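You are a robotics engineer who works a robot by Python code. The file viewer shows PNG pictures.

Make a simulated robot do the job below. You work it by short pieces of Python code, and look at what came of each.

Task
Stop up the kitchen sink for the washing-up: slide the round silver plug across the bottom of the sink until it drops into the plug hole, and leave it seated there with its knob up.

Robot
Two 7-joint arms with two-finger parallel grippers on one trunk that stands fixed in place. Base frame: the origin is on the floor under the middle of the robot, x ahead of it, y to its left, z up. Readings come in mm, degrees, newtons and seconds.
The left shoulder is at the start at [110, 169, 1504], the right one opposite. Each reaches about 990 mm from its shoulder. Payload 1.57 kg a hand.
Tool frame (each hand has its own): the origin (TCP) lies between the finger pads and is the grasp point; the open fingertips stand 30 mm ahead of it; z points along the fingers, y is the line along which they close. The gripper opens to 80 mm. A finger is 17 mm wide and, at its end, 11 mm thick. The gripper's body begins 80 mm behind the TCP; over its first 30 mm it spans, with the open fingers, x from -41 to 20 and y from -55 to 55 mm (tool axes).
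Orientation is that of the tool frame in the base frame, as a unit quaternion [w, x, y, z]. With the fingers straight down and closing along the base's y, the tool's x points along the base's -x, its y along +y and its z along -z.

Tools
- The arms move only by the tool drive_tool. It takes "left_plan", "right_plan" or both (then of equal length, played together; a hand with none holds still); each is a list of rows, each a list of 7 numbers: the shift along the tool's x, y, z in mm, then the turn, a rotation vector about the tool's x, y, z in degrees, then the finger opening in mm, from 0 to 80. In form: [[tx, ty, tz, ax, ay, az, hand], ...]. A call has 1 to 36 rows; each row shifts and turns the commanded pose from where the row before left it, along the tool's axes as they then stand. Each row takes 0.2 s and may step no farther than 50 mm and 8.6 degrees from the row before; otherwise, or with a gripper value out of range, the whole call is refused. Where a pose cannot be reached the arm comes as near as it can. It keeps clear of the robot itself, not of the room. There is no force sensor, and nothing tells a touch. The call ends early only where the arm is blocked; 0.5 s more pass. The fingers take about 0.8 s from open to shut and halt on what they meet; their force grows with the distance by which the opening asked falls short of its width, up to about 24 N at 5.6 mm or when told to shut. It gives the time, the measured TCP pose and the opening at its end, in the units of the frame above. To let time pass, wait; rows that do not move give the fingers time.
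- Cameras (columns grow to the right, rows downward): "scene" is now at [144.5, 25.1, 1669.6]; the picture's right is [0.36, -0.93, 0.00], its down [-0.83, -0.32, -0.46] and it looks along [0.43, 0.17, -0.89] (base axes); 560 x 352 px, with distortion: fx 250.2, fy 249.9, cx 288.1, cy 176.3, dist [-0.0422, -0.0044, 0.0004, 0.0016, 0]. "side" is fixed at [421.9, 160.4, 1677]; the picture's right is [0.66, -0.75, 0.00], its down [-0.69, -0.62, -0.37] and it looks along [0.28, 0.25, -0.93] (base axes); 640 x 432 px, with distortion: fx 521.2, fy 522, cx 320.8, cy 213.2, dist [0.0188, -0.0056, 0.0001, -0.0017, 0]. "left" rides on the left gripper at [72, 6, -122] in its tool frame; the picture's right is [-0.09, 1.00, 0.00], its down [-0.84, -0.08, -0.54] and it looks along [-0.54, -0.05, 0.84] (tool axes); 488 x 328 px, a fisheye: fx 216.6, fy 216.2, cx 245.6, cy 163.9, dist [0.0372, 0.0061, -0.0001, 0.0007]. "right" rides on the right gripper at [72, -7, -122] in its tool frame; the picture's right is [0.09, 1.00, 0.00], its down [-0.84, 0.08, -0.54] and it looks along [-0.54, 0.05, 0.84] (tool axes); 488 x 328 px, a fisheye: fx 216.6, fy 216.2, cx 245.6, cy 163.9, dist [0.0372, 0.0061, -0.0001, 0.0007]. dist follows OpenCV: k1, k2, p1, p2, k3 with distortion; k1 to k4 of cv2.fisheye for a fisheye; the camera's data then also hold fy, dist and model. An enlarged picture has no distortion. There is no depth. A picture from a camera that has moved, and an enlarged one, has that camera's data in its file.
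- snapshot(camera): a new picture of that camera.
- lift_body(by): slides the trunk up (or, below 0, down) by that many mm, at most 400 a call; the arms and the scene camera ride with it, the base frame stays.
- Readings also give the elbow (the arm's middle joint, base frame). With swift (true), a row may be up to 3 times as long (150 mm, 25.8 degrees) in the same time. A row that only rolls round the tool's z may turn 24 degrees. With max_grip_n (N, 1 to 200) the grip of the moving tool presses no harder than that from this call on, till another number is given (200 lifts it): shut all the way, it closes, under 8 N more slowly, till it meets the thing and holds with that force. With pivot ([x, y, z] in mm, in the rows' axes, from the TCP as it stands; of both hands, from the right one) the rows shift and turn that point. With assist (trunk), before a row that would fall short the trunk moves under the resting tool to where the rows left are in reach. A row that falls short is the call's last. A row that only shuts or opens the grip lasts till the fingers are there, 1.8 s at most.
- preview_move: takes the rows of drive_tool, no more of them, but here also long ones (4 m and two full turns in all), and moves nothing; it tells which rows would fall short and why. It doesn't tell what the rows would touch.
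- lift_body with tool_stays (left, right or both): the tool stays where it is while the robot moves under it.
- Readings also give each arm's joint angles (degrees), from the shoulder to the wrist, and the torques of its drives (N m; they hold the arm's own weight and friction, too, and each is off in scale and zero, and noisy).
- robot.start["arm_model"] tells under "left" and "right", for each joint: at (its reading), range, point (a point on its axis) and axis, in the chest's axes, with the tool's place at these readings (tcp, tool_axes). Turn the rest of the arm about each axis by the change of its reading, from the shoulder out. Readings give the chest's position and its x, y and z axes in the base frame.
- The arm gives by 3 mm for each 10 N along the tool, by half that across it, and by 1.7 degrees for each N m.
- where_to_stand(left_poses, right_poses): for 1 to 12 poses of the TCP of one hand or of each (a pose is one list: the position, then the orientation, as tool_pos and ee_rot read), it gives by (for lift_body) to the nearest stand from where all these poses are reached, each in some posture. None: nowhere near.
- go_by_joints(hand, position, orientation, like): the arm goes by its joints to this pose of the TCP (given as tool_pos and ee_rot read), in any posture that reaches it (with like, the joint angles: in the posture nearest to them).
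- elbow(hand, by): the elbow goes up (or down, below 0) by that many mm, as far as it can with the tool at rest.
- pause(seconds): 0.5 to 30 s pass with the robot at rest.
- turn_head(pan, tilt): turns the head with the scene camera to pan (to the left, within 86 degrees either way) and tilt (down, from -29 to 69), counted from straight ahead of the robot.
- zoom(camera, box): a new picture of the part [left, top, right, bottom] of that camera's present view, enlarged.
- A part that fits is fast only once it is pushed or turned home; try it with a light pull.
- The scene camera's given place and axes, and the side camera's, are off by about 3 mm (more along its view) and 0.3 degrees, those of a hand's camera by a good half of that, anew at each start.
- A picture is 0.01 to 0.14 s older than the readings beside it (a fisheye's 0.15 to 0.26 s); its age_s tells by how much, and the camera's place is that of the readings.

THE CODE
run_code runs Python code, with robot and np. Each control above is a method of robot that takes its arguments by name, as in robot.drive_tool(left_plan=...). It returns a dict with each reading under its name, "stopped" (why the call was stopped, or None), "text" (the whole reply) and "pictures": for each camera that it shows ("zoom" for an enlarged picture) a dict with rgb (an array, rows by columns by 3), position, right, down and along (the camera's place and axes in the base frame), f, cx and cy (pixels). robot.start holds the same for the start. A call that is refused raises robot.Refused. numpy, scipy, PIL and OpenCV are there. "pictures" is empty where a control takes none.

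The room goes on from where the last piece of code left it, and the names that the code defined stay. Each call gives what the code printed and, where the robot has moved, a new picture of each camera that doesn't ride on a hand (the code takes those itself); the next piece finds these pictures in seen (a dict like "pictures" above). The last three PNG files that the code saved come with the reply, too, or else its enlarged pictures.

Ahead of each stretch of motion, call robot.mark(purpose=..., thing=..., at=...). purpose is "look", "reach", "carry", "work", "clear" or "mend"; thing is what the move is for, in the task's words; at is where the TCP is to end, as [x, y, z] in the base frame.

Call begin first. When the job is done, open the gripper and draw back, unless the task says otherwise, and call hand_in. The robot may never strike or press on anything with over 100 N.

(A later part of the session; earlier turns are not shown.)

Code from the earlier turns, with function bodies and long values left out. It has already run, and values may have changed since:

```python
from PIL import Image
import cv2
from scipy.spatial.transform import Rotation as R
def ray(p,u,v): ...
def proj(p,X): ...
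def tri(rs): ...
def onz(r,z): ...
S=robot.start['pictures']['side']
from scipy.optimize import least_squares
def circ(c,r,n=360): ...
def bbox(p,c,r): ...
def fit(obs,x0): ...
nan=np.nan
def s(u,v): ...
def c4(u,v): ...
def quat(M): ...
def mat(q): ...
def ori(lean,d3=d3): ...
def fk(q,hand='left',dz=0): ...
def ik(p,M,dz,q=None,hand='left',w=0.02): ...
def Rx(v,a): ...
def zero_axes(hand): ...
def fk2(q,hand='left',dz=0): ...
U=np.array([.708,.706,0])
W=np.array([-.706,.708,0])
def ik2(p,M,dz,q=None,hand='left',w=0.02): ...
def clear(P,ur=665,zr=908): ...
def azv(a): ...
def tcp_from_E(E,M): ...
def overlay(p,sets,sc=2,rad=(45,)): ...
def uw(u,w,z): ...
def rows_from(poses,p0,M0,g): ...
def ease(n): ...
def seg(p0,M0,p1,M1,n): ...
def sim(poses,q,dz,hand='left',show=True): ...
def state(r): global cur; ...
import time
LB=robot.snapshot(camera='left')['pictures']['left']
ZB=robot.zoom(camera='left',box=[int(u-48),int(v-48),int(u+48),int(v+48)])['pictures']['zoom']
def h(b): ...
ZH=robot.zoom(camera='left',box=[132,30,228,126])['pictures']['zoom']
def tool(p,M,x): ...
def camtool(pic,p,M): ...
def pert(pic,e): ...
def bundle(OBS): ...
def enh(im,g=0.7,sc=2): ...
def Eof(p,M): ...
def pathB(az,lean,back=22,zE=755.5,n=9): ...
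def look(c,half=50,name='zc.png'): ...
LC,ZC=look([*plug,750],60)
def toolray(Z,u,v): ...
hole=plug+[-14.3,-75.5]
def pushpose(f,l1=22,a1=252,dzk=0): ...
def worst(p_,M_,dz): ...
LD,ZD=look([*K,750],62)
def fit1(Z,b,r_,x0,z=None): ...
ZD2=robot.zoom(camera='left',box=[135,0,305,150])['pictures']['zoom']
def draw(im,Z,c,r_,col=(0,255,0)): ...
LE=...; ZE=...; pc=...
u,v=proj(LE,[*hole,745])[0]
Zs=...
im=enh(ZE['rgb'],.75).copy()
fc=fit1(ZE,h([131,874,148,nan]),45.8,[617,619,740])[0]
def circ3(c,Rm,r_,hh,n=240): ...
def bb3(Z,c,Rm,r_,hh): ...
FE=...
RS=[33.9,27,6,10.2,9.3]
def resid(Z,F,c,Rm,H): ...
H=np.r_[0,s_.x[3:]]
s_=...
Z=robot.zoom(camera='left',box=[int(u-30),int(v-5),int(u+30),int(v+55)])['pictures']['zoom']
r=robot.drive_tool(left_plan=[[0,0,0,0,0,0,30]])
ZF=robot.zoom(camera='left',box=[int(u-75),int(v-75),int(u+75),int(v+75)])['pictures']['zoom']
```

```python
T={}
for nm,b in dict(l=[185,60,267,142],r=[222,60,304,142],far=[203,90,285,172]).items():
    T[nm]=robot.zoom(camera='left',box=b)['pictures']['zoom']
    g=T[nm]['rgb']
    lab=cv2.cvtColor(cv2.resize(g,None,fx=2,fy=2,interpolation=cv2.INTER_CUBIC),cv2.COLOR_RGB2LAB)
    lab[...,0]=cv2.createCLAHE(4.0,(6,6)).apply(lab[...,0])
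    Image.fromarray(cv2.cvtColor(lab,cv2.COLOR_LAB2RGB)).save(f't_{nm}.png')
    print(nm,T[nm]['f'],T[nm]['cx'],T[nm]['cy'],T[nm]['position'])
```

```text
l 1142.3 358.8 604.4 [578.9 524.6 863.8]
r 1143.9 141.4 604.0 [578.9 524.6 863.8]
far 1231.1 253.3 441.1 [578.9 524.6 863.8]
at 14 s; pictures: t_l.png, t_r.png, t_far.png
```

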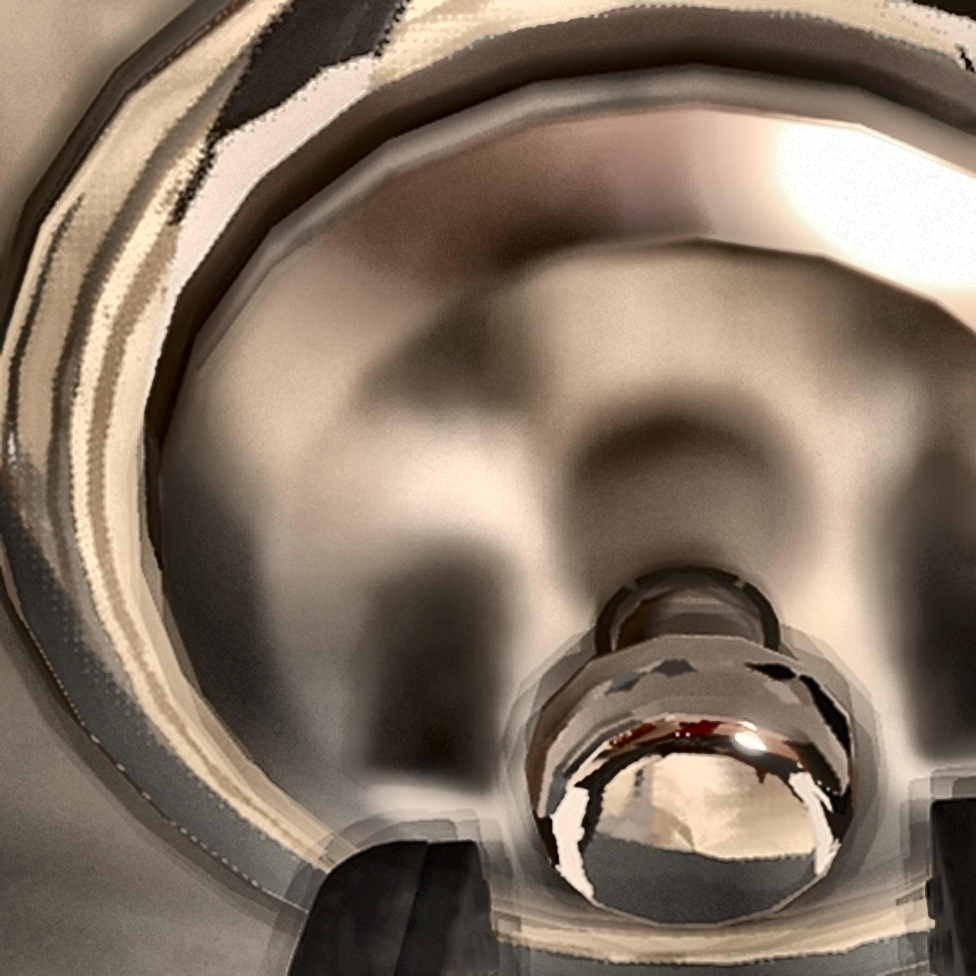

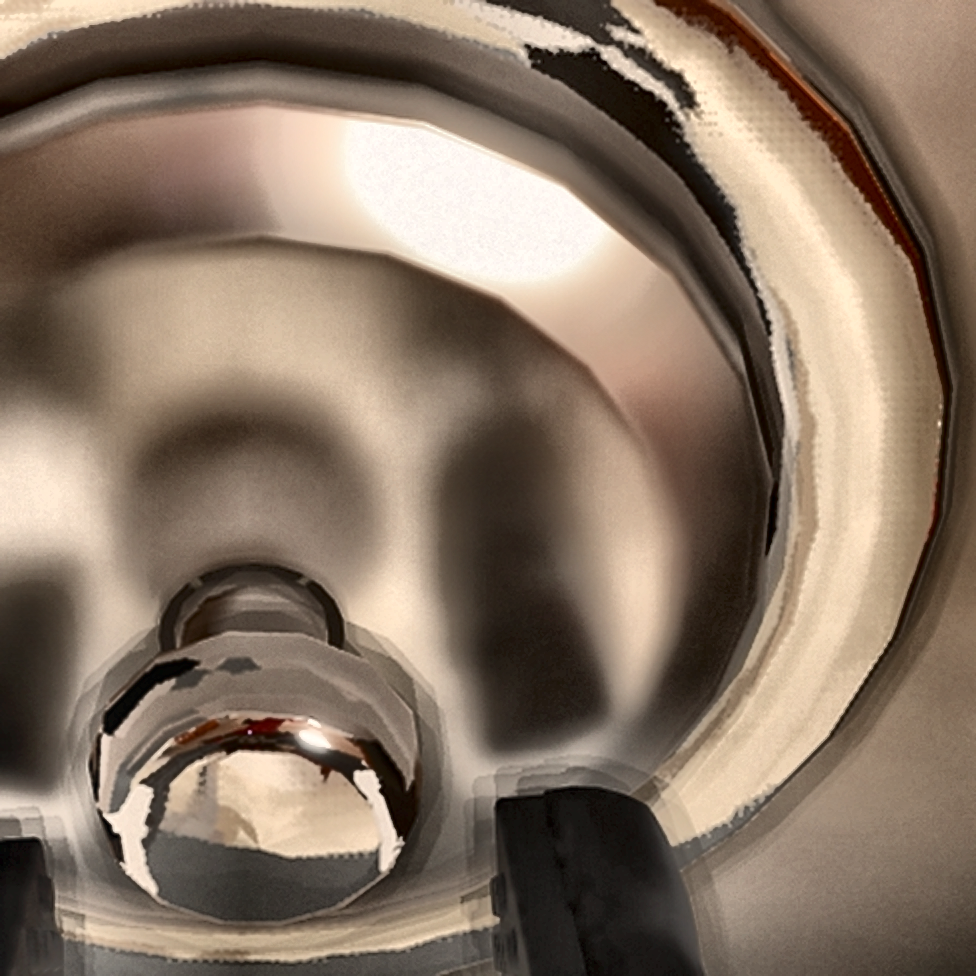

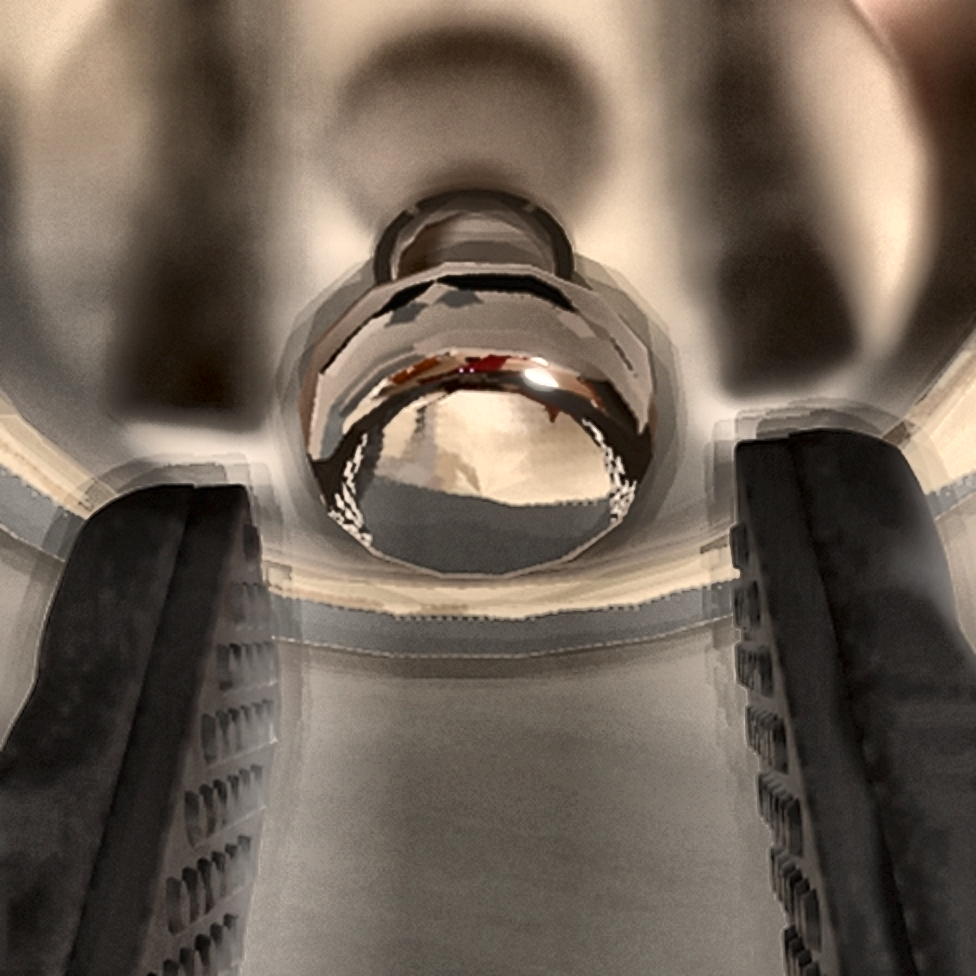

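```python
def clahe(g,cl=4.0):
    lab=cv2.cvtColor(cv2.resize(g,None,fx=2,fy=2,interpolation=cv2.INTER_CUBIC),cv2.COLOR_RGB2LAB)
    lab[...,0]=cv2.createCLAHE(cl,(6,6)).apply(lab[...,0]);return cv2.cvtColor(lab,cv2.COLOR_LAB2RGB)
Image.fromarray(clahe(ZC['rgb'])).save('cC.png');Image.fromarray(clahe(ZD['rgb'])).save('cD.png')
def rres(pts,c,Rm,r_,hh=0):
    out=[]
    for Z,u_,v_ in pts:
        o,dd=ray(Z,*h([u_,v_]));o=Rm.T@(o-c);dd=Rm.T@dd;x=o+dd*(hh-o[2])/dd[2];out.append(np.hypot(x[0],x[1])-r_)
    return np.array(out)
rimF=[(T['r'],*k) for k in [(265,104),(421,121),(563,185),(672,275),(742,375),(773,487),(722,690),(665,770),(430,897)]]+[(T['l'],*k) for k in [(700,108),(540,121),(400,175),(283,258),(197,365),(162,470),(165,600),(205,700),(270,795),(540,907)]]
s_=least_squares(lambda x:rres(rimF,x[:3],R.from_rotvec(np.radians([x[3],x[4],0])).as_matrix(),33.9),[616,619,744,0,0]);print(s_.x.round(2),s_.fun.round(2))
s_=least_squares(lambda x:rres(rimF,x[:3],np.eye(3),33.9),[616,619,744]);print(s_.x.round(2),s_.fun.round(2))
flF=[(T['r'],*k) for k in [(865,120),(930,240),(954,388),(940,525),(895,640),(830,738),(745,815)]]+[(T['l'],*k) for k in [(112,68),(22,210),(45,660),(120,768),(215,855)]]+[(T['far'],*k) for k in [(400,655),(520,652),(680,628)]]
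s_=least_squares(lambda x:rres(flF,x[:3],np.eye(3),45.8),[616,619,740]);print('flange',s_.x.round(2),s_.fun.round(2))
```

```text
[616.66 618.4  746.89  -1.8    0.89] [ 0.13  0.33 -0.06 -0.31 -0.23 -0.13 -0.    0.55 -0.09  0.04  0.24 -0.
 -0.17 -0.14 -0.27 -0.2  -0.03  1.02 -0.75]
[617.15 619.56 745.29] [-0.24  0.03 -0.18 -0.18  0.12  0.37  0.37  0.68 -0.68 -0.33 -0.09 -0.19
 -0.15  0.12  0.13  0.23  0.26  1.03 -1.43]
flange [616.64 619.44 742.07] [-0.05  0.12 -0.12 -0.05 -0.04  0.06 -0.48  0.36  0.16 -0.47 -0.3  -0.09
  0.47  0.15  0.26]
at 14 s; pictures: cC.png, cD.png
```

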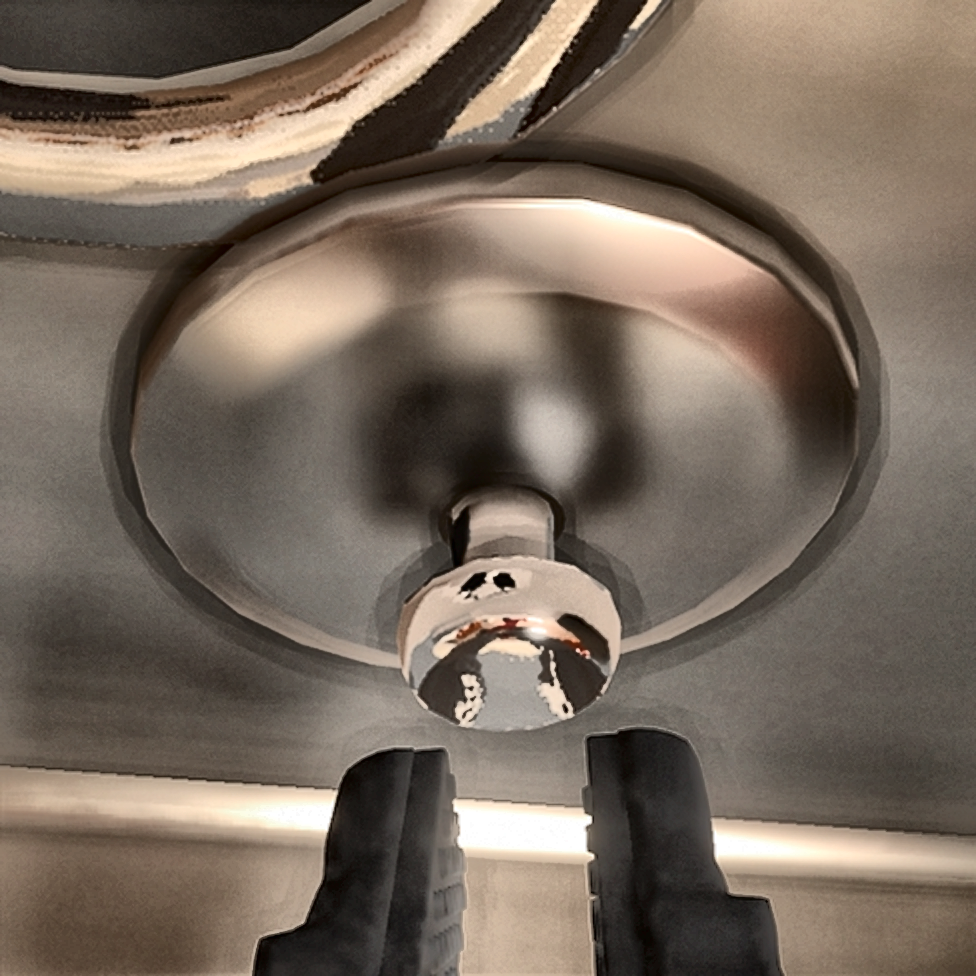

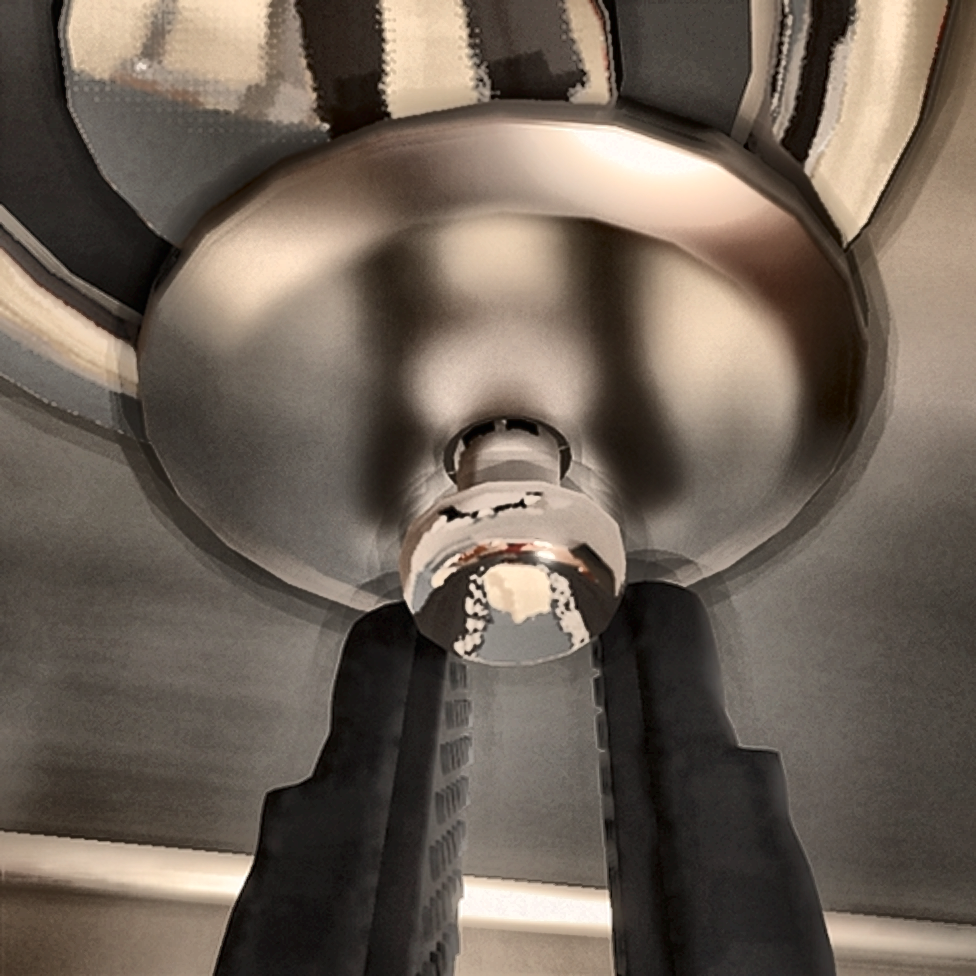

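```python
rimC=[(ZC,*k) for k in [(470,199),(583,199),(690,228),(780,290),(858,400),(855,460),(822,525),(755,590),(670,640),(625,655),(380,663),(285,635),(195,580),(145,510),(132,450),(142,375),(270,255),(365,212)]]
rimD=[(ZD,*k) for k in [(505,118),(615,125),(720,165),(805,235),(855,310),(866,370),(850,440),(805,510),(725,570),(690,585),(360,610),(290,585),(215,535),(160,465),(138,380),(150,315),(205,225),(290,165),(395,128)]]
for nm,pts,x0 in (('C',rimC,[631,695,742]),('D',rimD,[621,654,744])):
    s_=least_squares(lambda x:rres(pts,x[:3],R.from_rotvec(np.radians([x[3],x[4],0])).as_matrix(),33.9),x0+[0,0]);print(nm,s_.x.round(2),s_.fun.round(1))
    s_=least_squares(lambda x:rres(pts,x[:3],np.eye(3),33.9),x0);print(nm,'flat',s_.x.round(2),np.abs(s_.fun).max().round(2))
flC=[(ZC,*k) for k in [(10,238),(100,246),(200,247),(520,142),(580,98),(640,40)]]
print('C flange z (xy from plug offset)',least_squares(lambda x:rres(flC,np.r_[617.3,619.8,x],np.eye(3),45.8),[740]).x)
flD=[(ZD,*k) for k in [(5,378),(70,415),(135,440),(880,205),(925,118),(950,20)]]
print('D flange z',least_squares(lambda x:rres(flD,np.r_[615.6,617.8,x],np.eye(3),45.8),[740]).x)
print('F flange z far pts',least_squares(lambda x:rres(flF[-6:],np.r_[616.64,619.44,x],np.eye(3),45.8),[740]).x)
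print('B disc',fit1(ZB,h([279,770,318,nan]),33.9,[631,695,744]),'flange',fit1(ZH,h([176,906,218,nan]),45.8,[617,619,740]))
ZF2=robot.zoom(camera='left',box=[168,40,318,190])['pictures']['zoom']
Image.fromarray(clahe(ZF2['rgb'])).save('cF.png')
```

```text
C [6.3200e+02 6.9538e+02 7.4251e+02 7.1000e-01 4.1000e-01] [-0.2  0.2  0.1 -0.5  0.4  0.3 -0.2 -0.5  0.2  0.2 -0.2 -0.   0.2 -0.
 -0.2  0.2 -0.3  0.2]
C flat [631.6  694.97 742.99] 0.82
D [6.2093e+02 6.5408e+02 7.4436e+02 7.1000e-01 4.5000e-01] [-0.2  0.2 -0.  -0.4 -0.   0.2  0.1  0.2  0.  -0.4  0.   0.2  0.  -0.1
 -0.1 -0.2  0.1  0.1  0.1]
D flat [620.63 653.77 744.75] 0.68
C flange z (xy from plug offset) [739.35629748]
D flange z [740.99766637]
F flange z far pts [742.16734612]
B disc (array([630.8, 693.6, 745.5]), array([0., 0., 0.])) flange (array([616.7, 618.5, 741.9]), array([-0., -0., -0.]))
at 14 s; pictures: cF.png
```

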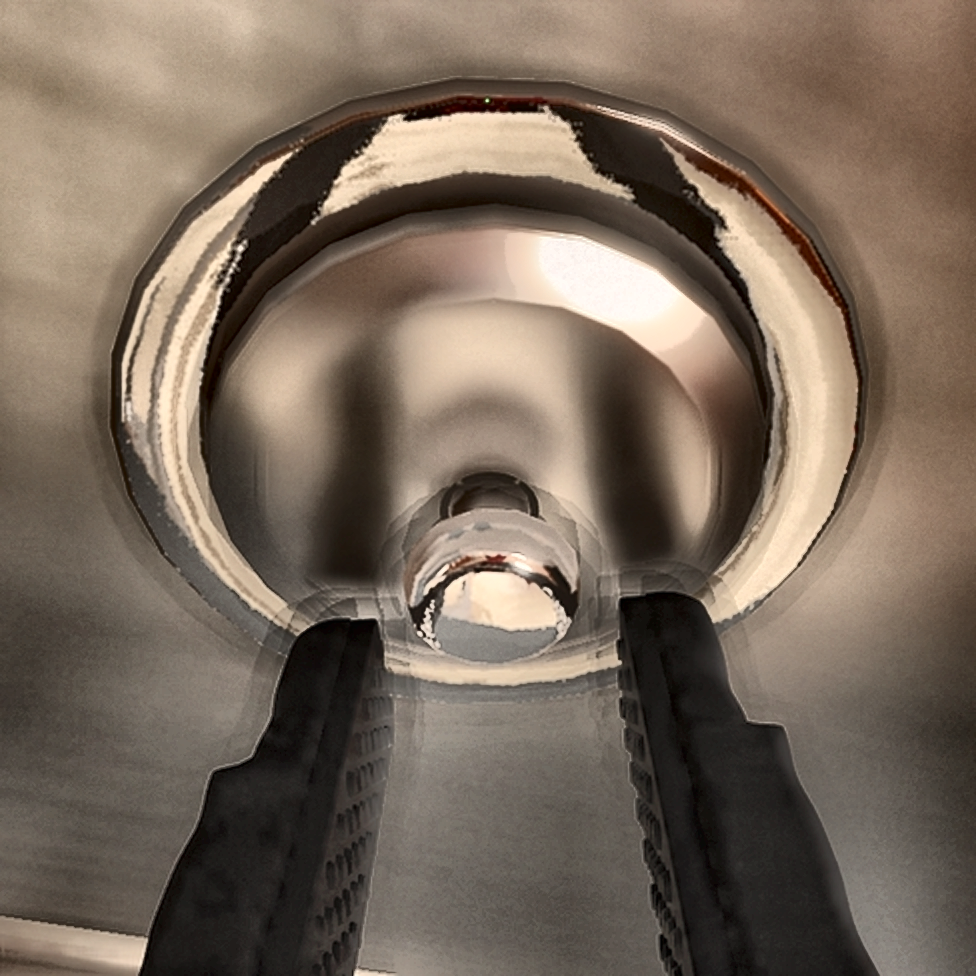

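```python
G={}
for nm,b in dict(a=[190,66,245,121],b=[240,66,295,121],c=[190,100,245,155]).items():
    G[nm]=robot.zoom(camera='left',box=b)['pictures']['zoom']
    Image.fromarray(enh(G[nm]['rgb'],.7)).save(f'g_{nm}.png');print(G[nm]['f'],G[nm]['cx'],G[nm]['cy'])
G['d']=robot.zoom(camera='left',box=[240,100,295,155])['pictures']['zoom']
```

```text
1674.4 479.7 824.0
1684.3 58.9 826.0
1816.6 490.4 562.5
at 14 s; pictures: g_a.png, g_b.png, g_c.png
```

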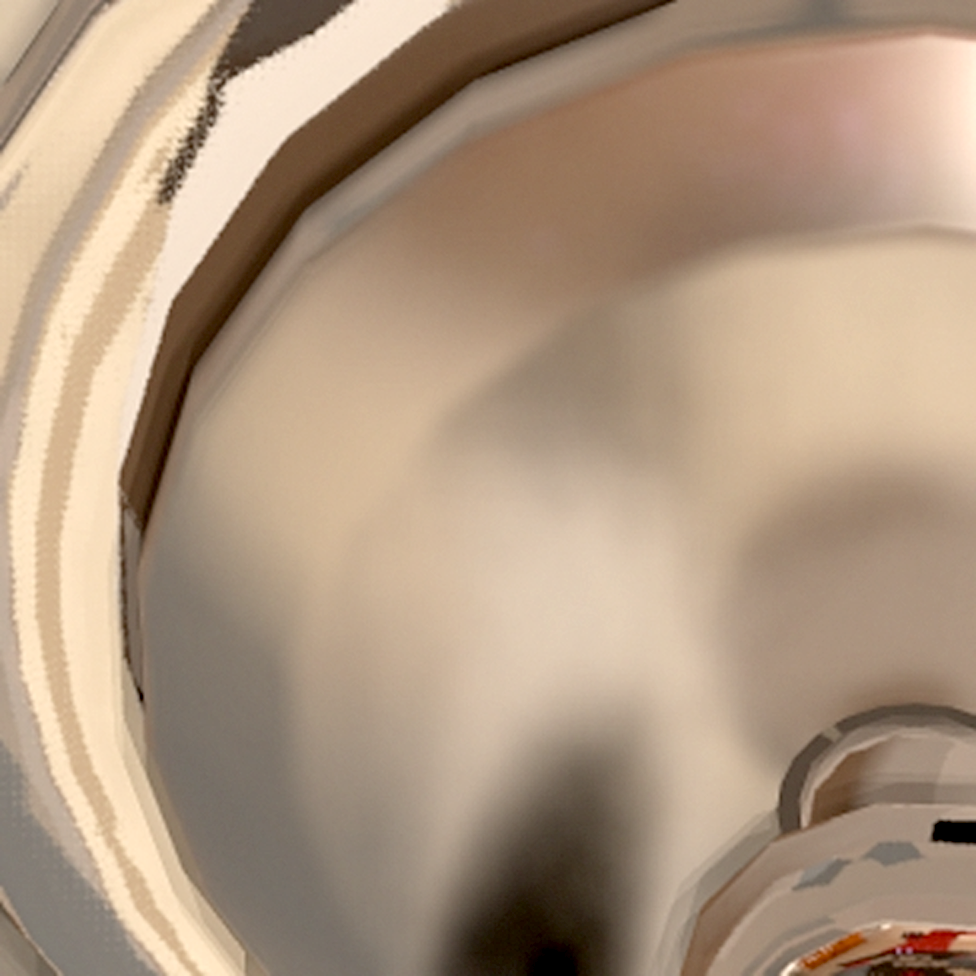

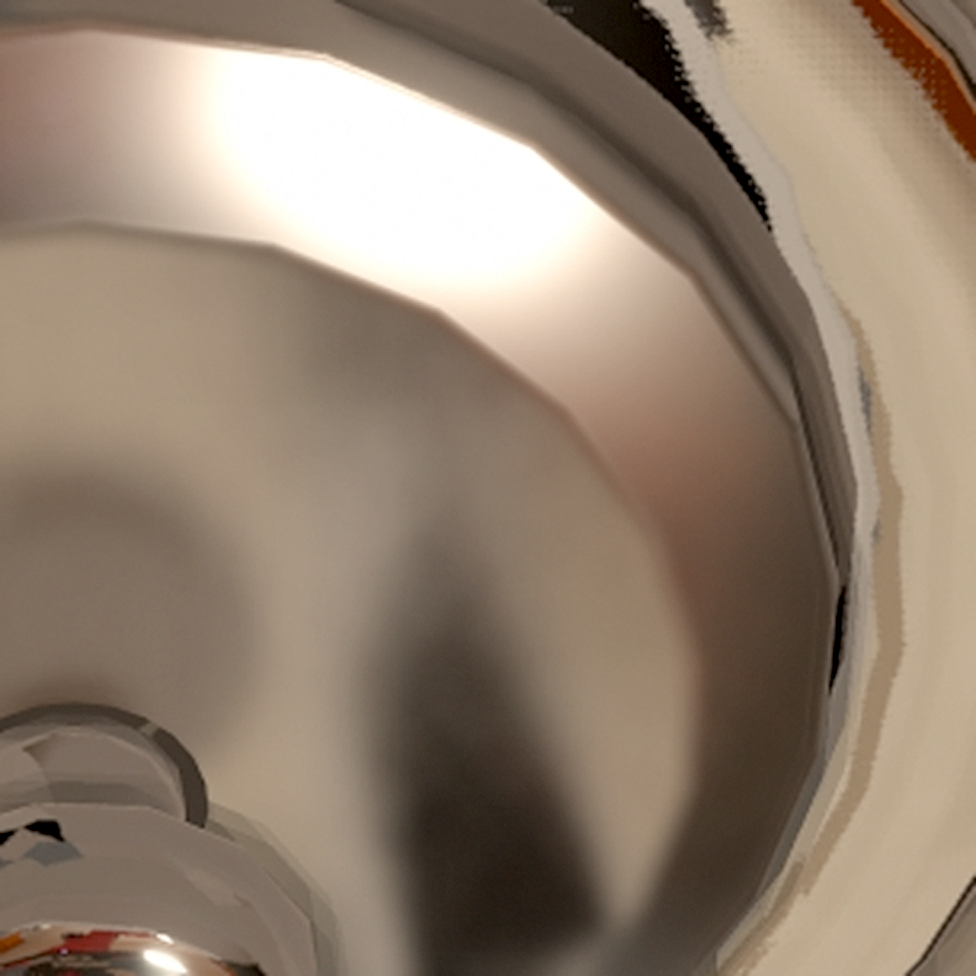

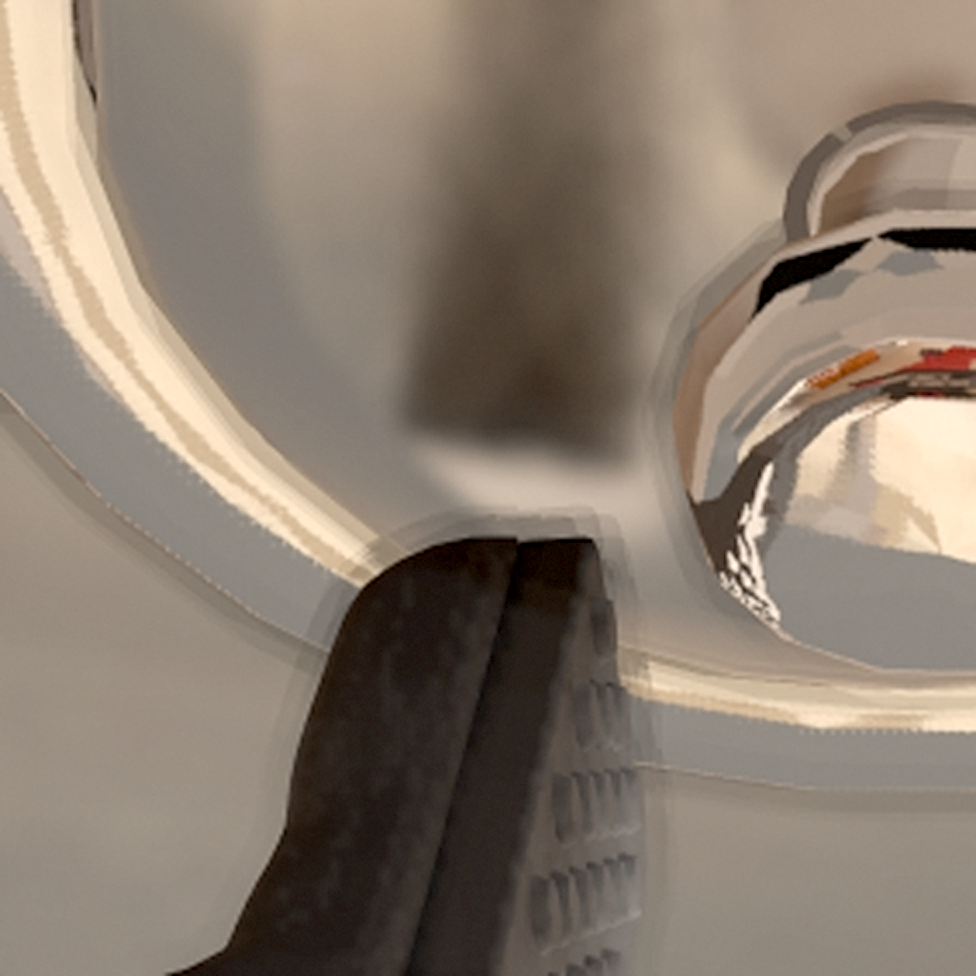

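```python
def pose(x): return R.from_rotvec(np.radians([x[3],x[4],0])).as_matrix()
def vert(x,k,r_,hh,n=24):
    a=np.radians(x[5]+k*360/n);return x[:3]+pose(x)@np.array([r_*np.cos(a),r_*np.sin(a),hh])
def vres(V,x,r_,hh,n=24): return np.concatenate([proj(Z,vert(x,k,r_,hh,n))[0]*2+.5-[u_,v_] for Z,k,u_,v_ in V])
b_,a_=G['b'],G['a']
Vr=[(b_,0,90,28),(b_,-1,325,54),(b_,-2,533,146),(b_,-3,692,276),(b_,-4,795,425),(b_,-5,836,590),(a_,0,935,32),(a_,1,700,55),(a_,2,482,135),(a_,3,310,262),(a_,5,139,578),(a_,6,147,740),(G['c'],7,148,285)]
Vf=[(b_,0,88,224),(b_,-1,272,246),(b_,-2,438,311),(b_,-3,566,412)]
Vo=[(b_,-2,533,88),(b_,-3,690,217),(b_,-4,793,365),(a_,2,477,79),(a_,3,305,209),(a_,4,192,364)]
for sg in (1,-1):
    f=lambda x:np.r_[vres([(Z,sg*k,u_,v_) for Z,k,u_,v_ in Vr],x,34,0),vres([(Z,sg*k,u_,v_) for Z,k,u_,v_ in Vf],x,x[6],x[7]),vres([(Z,sg*k,u_,v_) for Z,k,u_,v_ in Vo],x,x[8],x[9])]
    s_=least_squares(f,[616.6,619,745,0,0,250,28,2,34,-4])
    if s_.cost<2000: XF=s_.x;SG=sg;print(sg,s_.x.round(2),'rms',np.sqrt(np.mean(s_.fun**2)).round(1),'sd',(np.sqrt(np.diag(np.linalg.inv(s_.jac.T@s_.jac)))*np.sqrt(np.mean(s_.fun**2))).round(2));print(s_.fun.round())
def drawpoly(im,Z,x,r_,hh,col,n=24):
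    q=proj(Z,[vert(x,k,r_,hh,n) for k in range(n)])*2+.5
    for k in q: cv2.drawMarker(im,(int(round(k[0])),int(round(k[1]))),col,cv2.MARKER_CROSS,9,1)
for nm in 'cd':
    im=enh(G[nm]['rgb'],.7).copy();drawpoly(im,G[nm],XF,34,0,(0,255,0));Image.fromarray(im).save(f'g_{nm}.png')
```

```text
1 [ 6.1721e+02  6.1939e+02  7.4489e+02 -1.8500e+00  4.1000e-01  2.4467e+02
  2.7420e+01  2.2100e+00  3.4320e+01 -3.2400e+00] rms 3.4 sd [0.07 0.14 0.2  0.28 0.19 0.12 0.12 0.18 0.08 0.12]
[ 3. -3.  6.  4.  5. -0.  3. -2. -2.  1. -6. -4. -0. -2. -5.  1. -5.  2.
 -5.  1.  1. -0. -1. -4. 11.  7.  1. -1.  2.  2.  0.  2. -0. -3.  1. -0.
  1.  1. -5.  7. -1.  0. -1. -3. -1. -4.]
at 14 s; pictures: g_c.png, g_d.png
```

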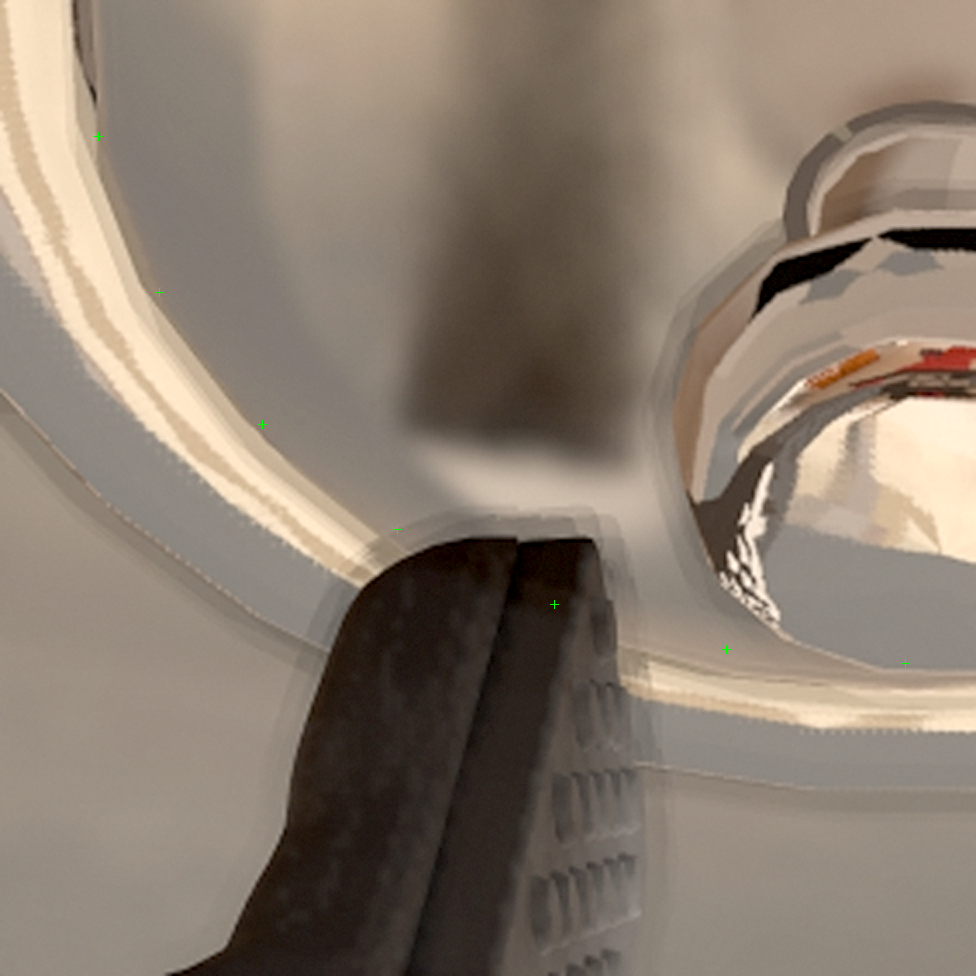

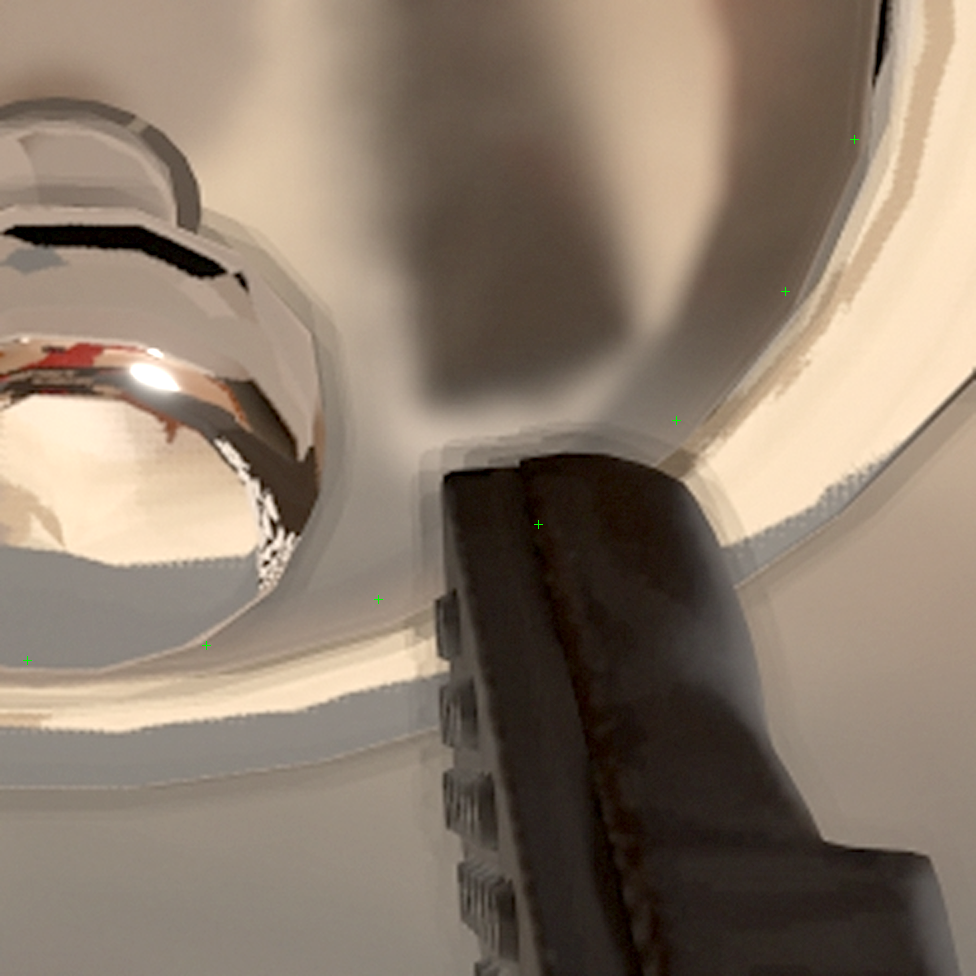

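```python
from scipy.ndimage import map_coordinates,gaussian_filter
def ringpts(x,r_,hh,angs,n):
    # angs: degrees in the plug frame; polygon with n sides
    st=360/n;k=np.floor(angs/st);t=(angs/st-k)[:,None]
    a0=np.radians(x[5]+k*st);a1=a0+np.radians(st)
    P=(1-t)*np.c_[np.cos(a0),np.sin(a0)]+t*np.c_[np.cos(a1),np.sin(a1)]
    return x[:3]+np.c_[r_*P,np.full(len(angs),hh)]@pose(x).T
def rect(Zs,x,r_,hh,n=24,span=2.5,step=.05):
    # unrolled strip: columns = angle from the near side, rows = radius in the ring's plane
    cam=Zs[0]['position'];near=np.degrees(np.arctan2(cam[1]-x[1],cam[0]-x[0]))
    angs=near-x[5]+np.arange(-180,180,.4);rs=np.arange(-span,span,step);out=np.zeros((len(rs),len(angs),3))
    for i,dr in enumerate(rs):
        P=ringpts(x,r_+dr,hh,angs,n)
        for Z in Zs:
            q=proj(Z,P);ok=(q>1).all(1)&(q<486).all(1)
            for c in range(3): out[i,ok,c]=map_coordinates(Z['rgb'][...,c].astype(float),[q[ok,1],q[ok,0]],order=3)
    out=(np.clip(out/np.percentile(out,99),0,1)**.7*255).astype(np.uint8)
    out=np.ascontiguousarray(out[::-1]);m=len(rs)//2-1
    out[m,::12]=(0,255,0);out[m-20,::24]=(255,255,0);out[m+20,::24]=(255,255,0)
    return cv2.resize(out,None,fx=1.3,fy=2,interpolation=cv2.INTER_NEAREST)
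def flatfit(V,x0,n=24,r_=34):
    s_=least_squares(lambda y:vres(V,np.r_[y[:3],0,0,y[3]],r_,0,n),x0);print(s_.x.round(2),np.abs(s_.fun).max().round(1));return np.r_[s_.x[:3],0,0,s_.x[3]]
XC=flatfit([(ZC,0,470,199),(ZC,-1,583,199),(ZC,-2,690,228),(ZC,1,365,212),(ZC,2,270,255),(ZC,6,132,450),(ZC,7,145,510)][:5],[631.6,695,743,245])
XC=np.r_[631.6,695.0,743,0,0,XC[5]]
XD=np.r_[620.63,653.77,744.75,0,0,245.]
XF0=flatfit(Vr,[617,619,745,245])
Image.fromarray(np.vstack([rect([ZC],XC,34,0),rect([ZD],XD,34,0),rect([T['l'],T['r'],T['far']]+[G[k] for k in 'abcd'],XF0,34,0)])).save('strip.png')
```

```text
[634.13 699.35 737.53 242.62] 3.7
[617.43 619.8  744.94 244.55] 15.0
at 14 s; pictures: strip.png
```

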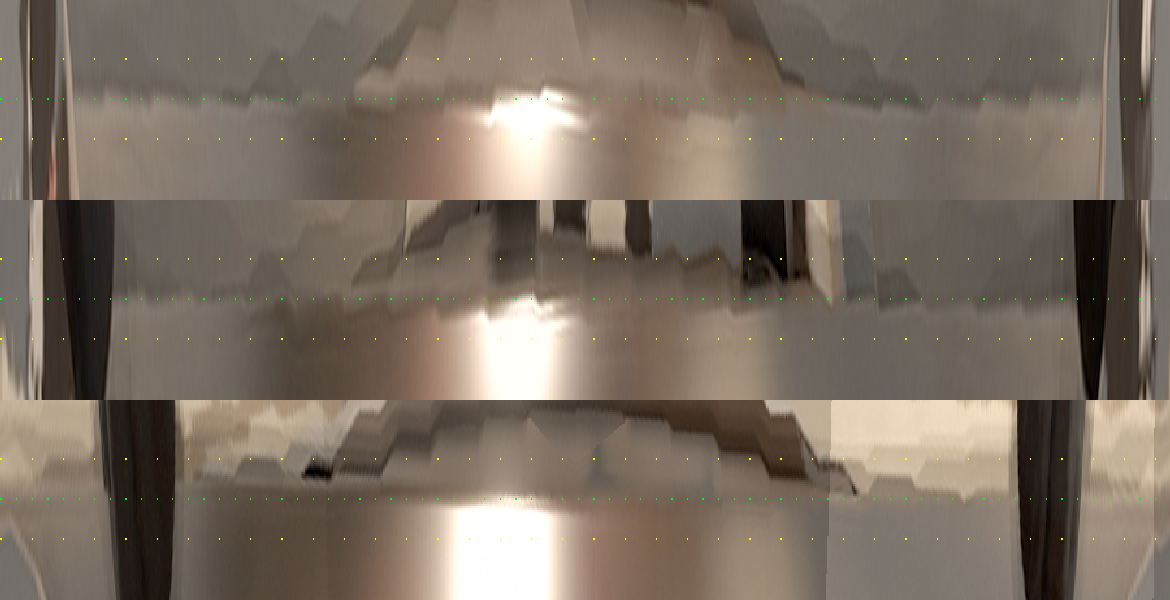

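```python
def rect2(Zs,x,r_,hh,n=24,span=1.6,step=.01):
    cam=Zs[0]['position'];near=np.degrees(np.arctan2(cam[1]-x[1],cam[0]-x[0]))
    angs=near-x[5]+np.arange(-180,180,.3);rs=np.arange(-span,span,step);out=np.zeros((len(rs),len(angs),3))
    PP=np.stack([ringpts(x,r_+dr,hh,angs,n) for dr in rs])
    for Z in Zs:
        q=proj(Z,PP.reshape(-1,3)).reshape(len(rs),len(angs),2);ok=((q>1).all(2)&(q<486).all(2)).all(0)
        for c in range(3): out[:,ok,c]=map_coordinates(Z['rgb'][...,c].astype(float),[q[:,ok,1],q[:,ok,0]],order=3)
    mu=gaussian_filter(out.mean((0,2)),6)[None,:,None];sd=gaussian_filter(out.mean(2).std(0),6)[None,:,None]+2
    out=np.clip((out-mu)/sd*60+128,0,255).astype(np.uint8)
    out=np.ascontiguousarray(out[::-1]);m=len(rs)//2-1
    out[m,::6]=(0,255,0);out[m-50,::12]=(255,255,0);out[m+50,::12]=(255,255,0)
    return out
FT=[ZF2,T['l'],T['r'],T['far']]+[G[k] for k in 'abcd']
XD[5]=242.6
Image.fromarray(np.vstack([rect2([ZC],XC,34,0),rect2([ZD],XD,34,0),rect2(FT,XF0,34,0)])).save('strip.png')
FLD=np.r_[615.6,617.8,740.6,0,0,0.];FLF=np.r_[616.64,619.44,742.07,0,0,0.];FLB=np.r_[616.5,618.5,742.3,0,0,0.]
Image.fromarray(np.vstack([rect2([ZH],FLB,45.8,0,n=360),rect2([ZD2],FLD,45.8,0,n=360),rect2([ZF2],FLF,45.8,0,n=360)])).save('strip2.png')
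```

```text
at 14 s; pictures: strip.png, strip2.png
```

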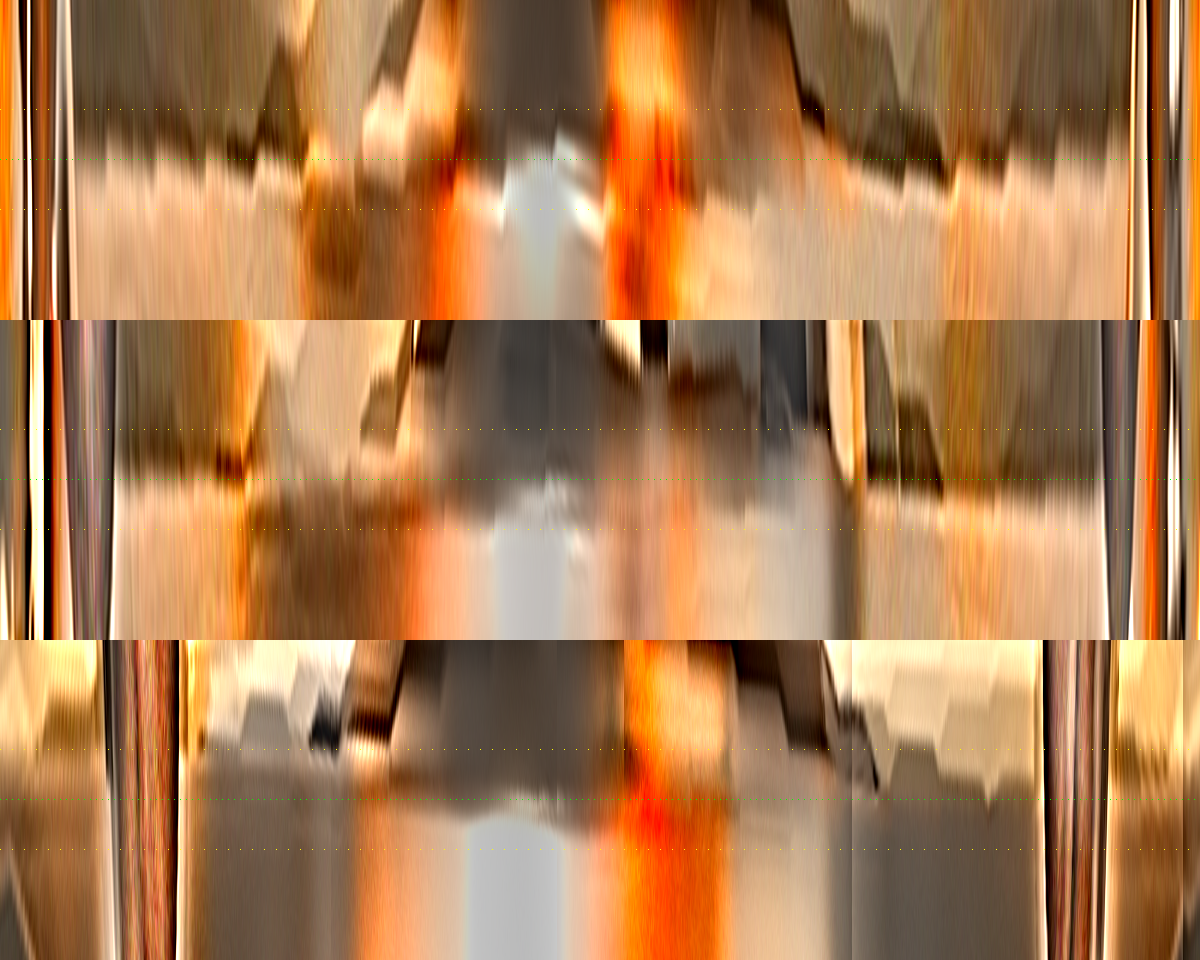

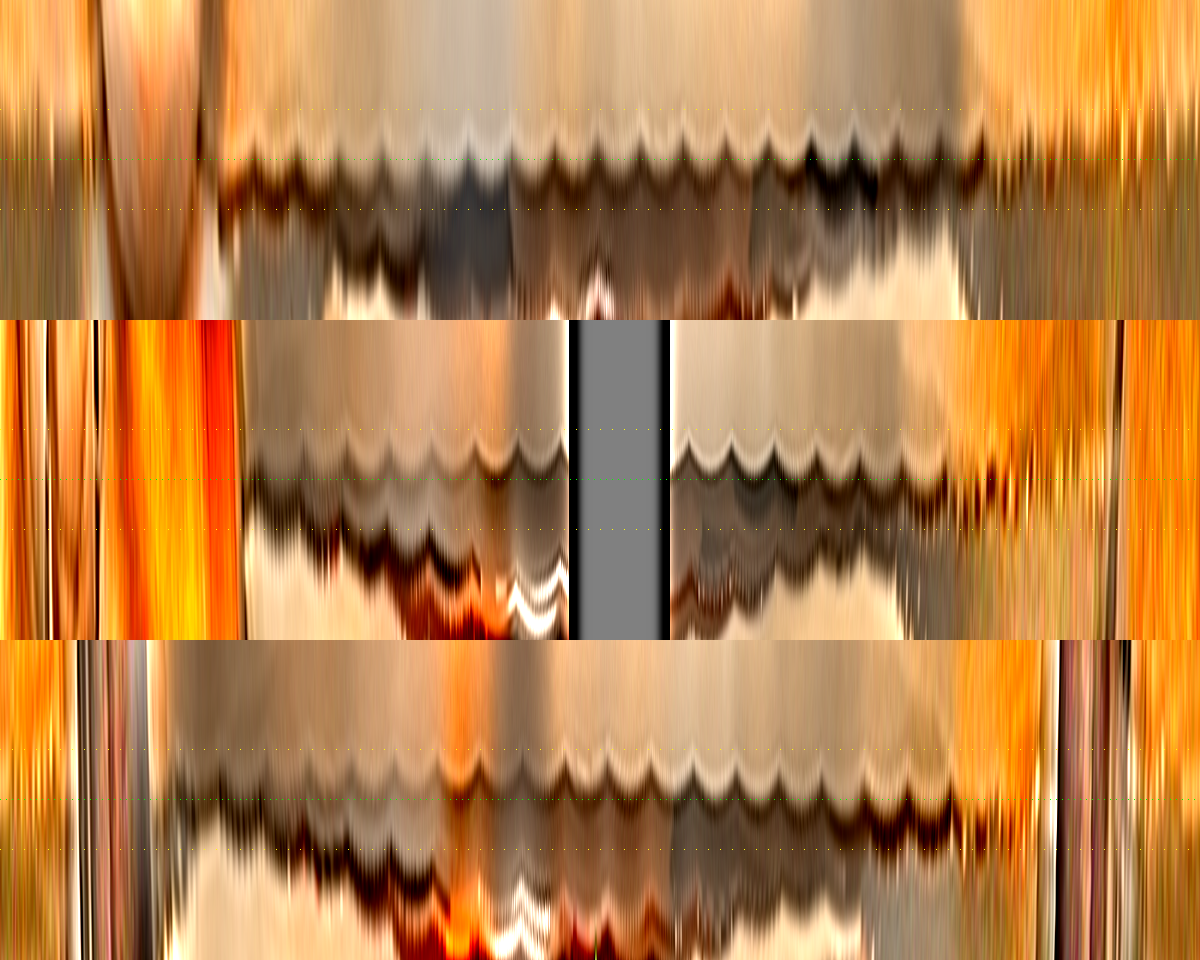

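```python
def top(Z,c,z,half=60,sc=8):
    g=(np.arange(2*half*sc)/sc-half);A,B=np.meshgrid(g,-g)
    P=np.r_[c,z]+A[...,None]*(-W)+B[...,None]*U
    q=proj(Z,P.reshape(-1,3)).reshape(*A.shape,2).astype(np.float32)
    return cv2.remap(Z['rgb'],q[...,0],q[...,1],cv2.INTER_CUBIC)
def cl(g,c=5):
    lab=cv2.cvtColor(g,cv2.COLOR_RGB2LAB);lab[...,0]=cv2.createCLAHE(c,(5,5)).apply(lab[...,0]);return cv2.cvtColor(lab,cv2.COLOR_LAB2RGB)
ims=[cl(top(ZC,XC[:2],739.4,45,7)),cl(top(ZD,XD[:2],740.6,45,7))]
for im in ims:
    for r_ in (34,38): cv2.circle(im,(315,315),r_*7,(0,255,0),1)
Image.fromarray(np.hstack(ims)).save('sh.png')
Image.fromarray(np.hstack([cl(top(LB,hole,741,180,2),3),cl(top(S,hole,739,180,2),3)])).save('floor.png')
for zr in (900,905):
    print([(round(onz(s(a,b),zr)@U),round(onz(s(a,b),zr)@W)) for a,b in [(380,512),(380,110),(105,320),(668,300)]],np.r_[hole,0]@U,np.r_[hole,0]@W)
```

```text
[(663, 5), (1046, 18), (844, 238), (836, -231)] 874.4154 2.792199999999962
[(662, 4), (1042, 17), (841, 235), (834, -230)] 874.4154 2.792199999999962
at 14 s; pictures: sh.png, floor.png
```

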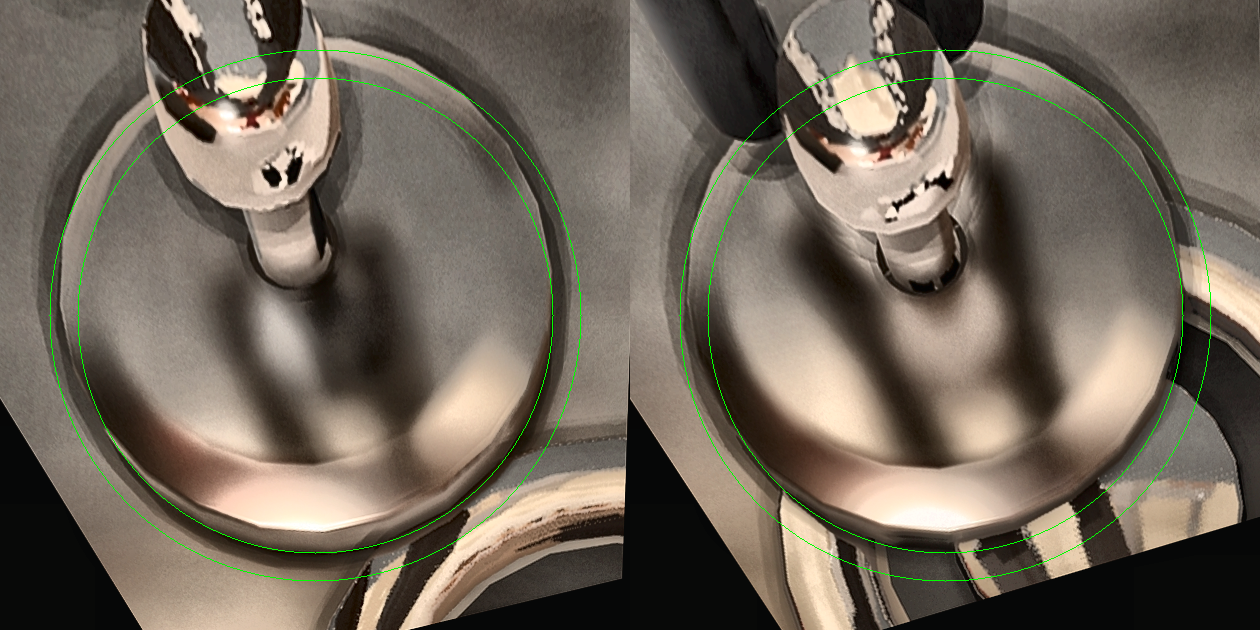

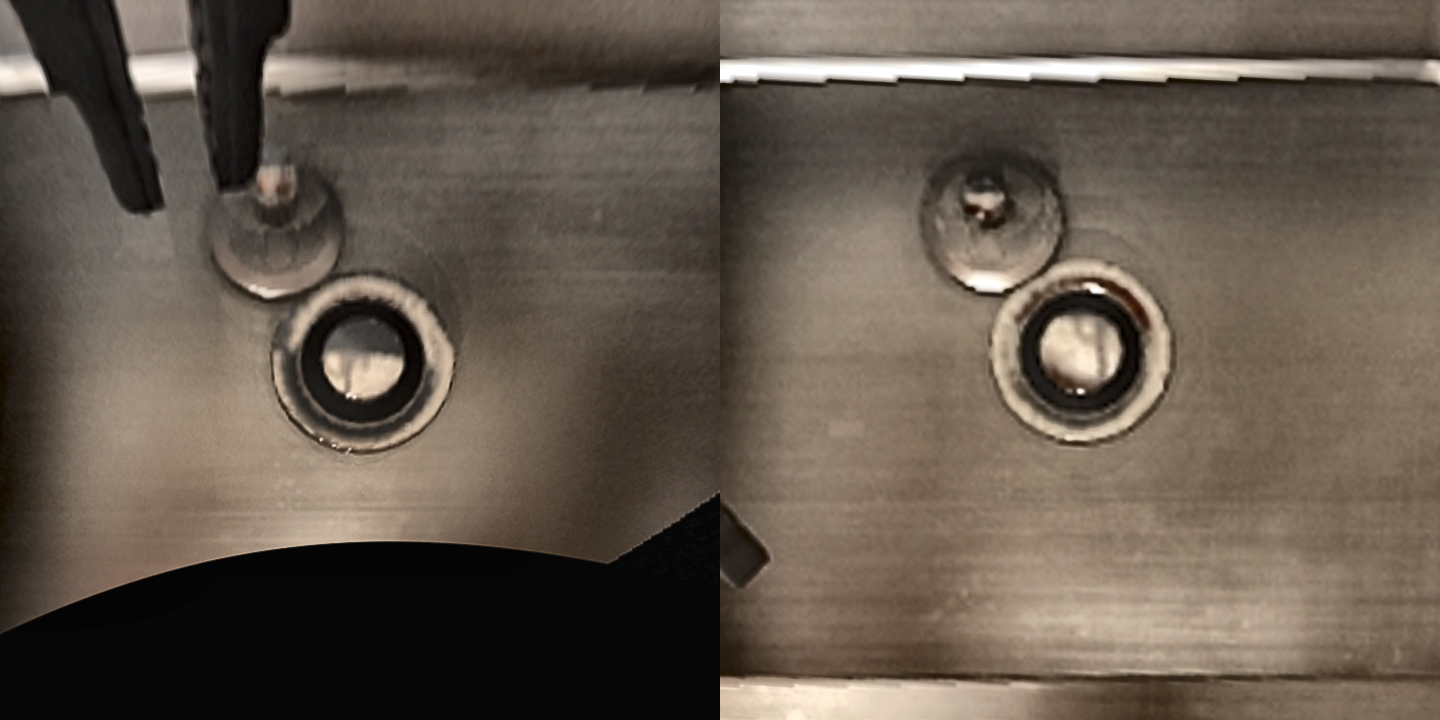

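```python
r=robot.pause(seconds=2.0);print(r['time_s'],r['left_tool_pos'])
ZG=robot.zoom(camera='left',box=[168,40,318,190])['pictures']['zoom']
a=cv2.resize(ZF2['rgb'],None,fx=1.3,fy=1.3);b=cv2.resize(ZG['rgb'],None,fx=1.3,fy=1.3)
dif=np.clip(np.abs(a.astype(int)-b.astype(int))*4,0,255).astype(np.uint8)
Image.fromarray(np.hstack([enh(b,.75,1),dif])).save('dif.png')
Image.fromarray(np.vstack([rect2([ZC],XC,36,0,span=3.2,step=.02),rect2([ZD],XD,36,0,span=3.2,step=.02),rect2(FT,XF0,36,0,span=3.2,step=.02)])).save('strip.png')
```

```text
16.4 [620.8, 630.0, 780.8]
at 16 s; pictures: scene, side, dif.png, strip.png
```

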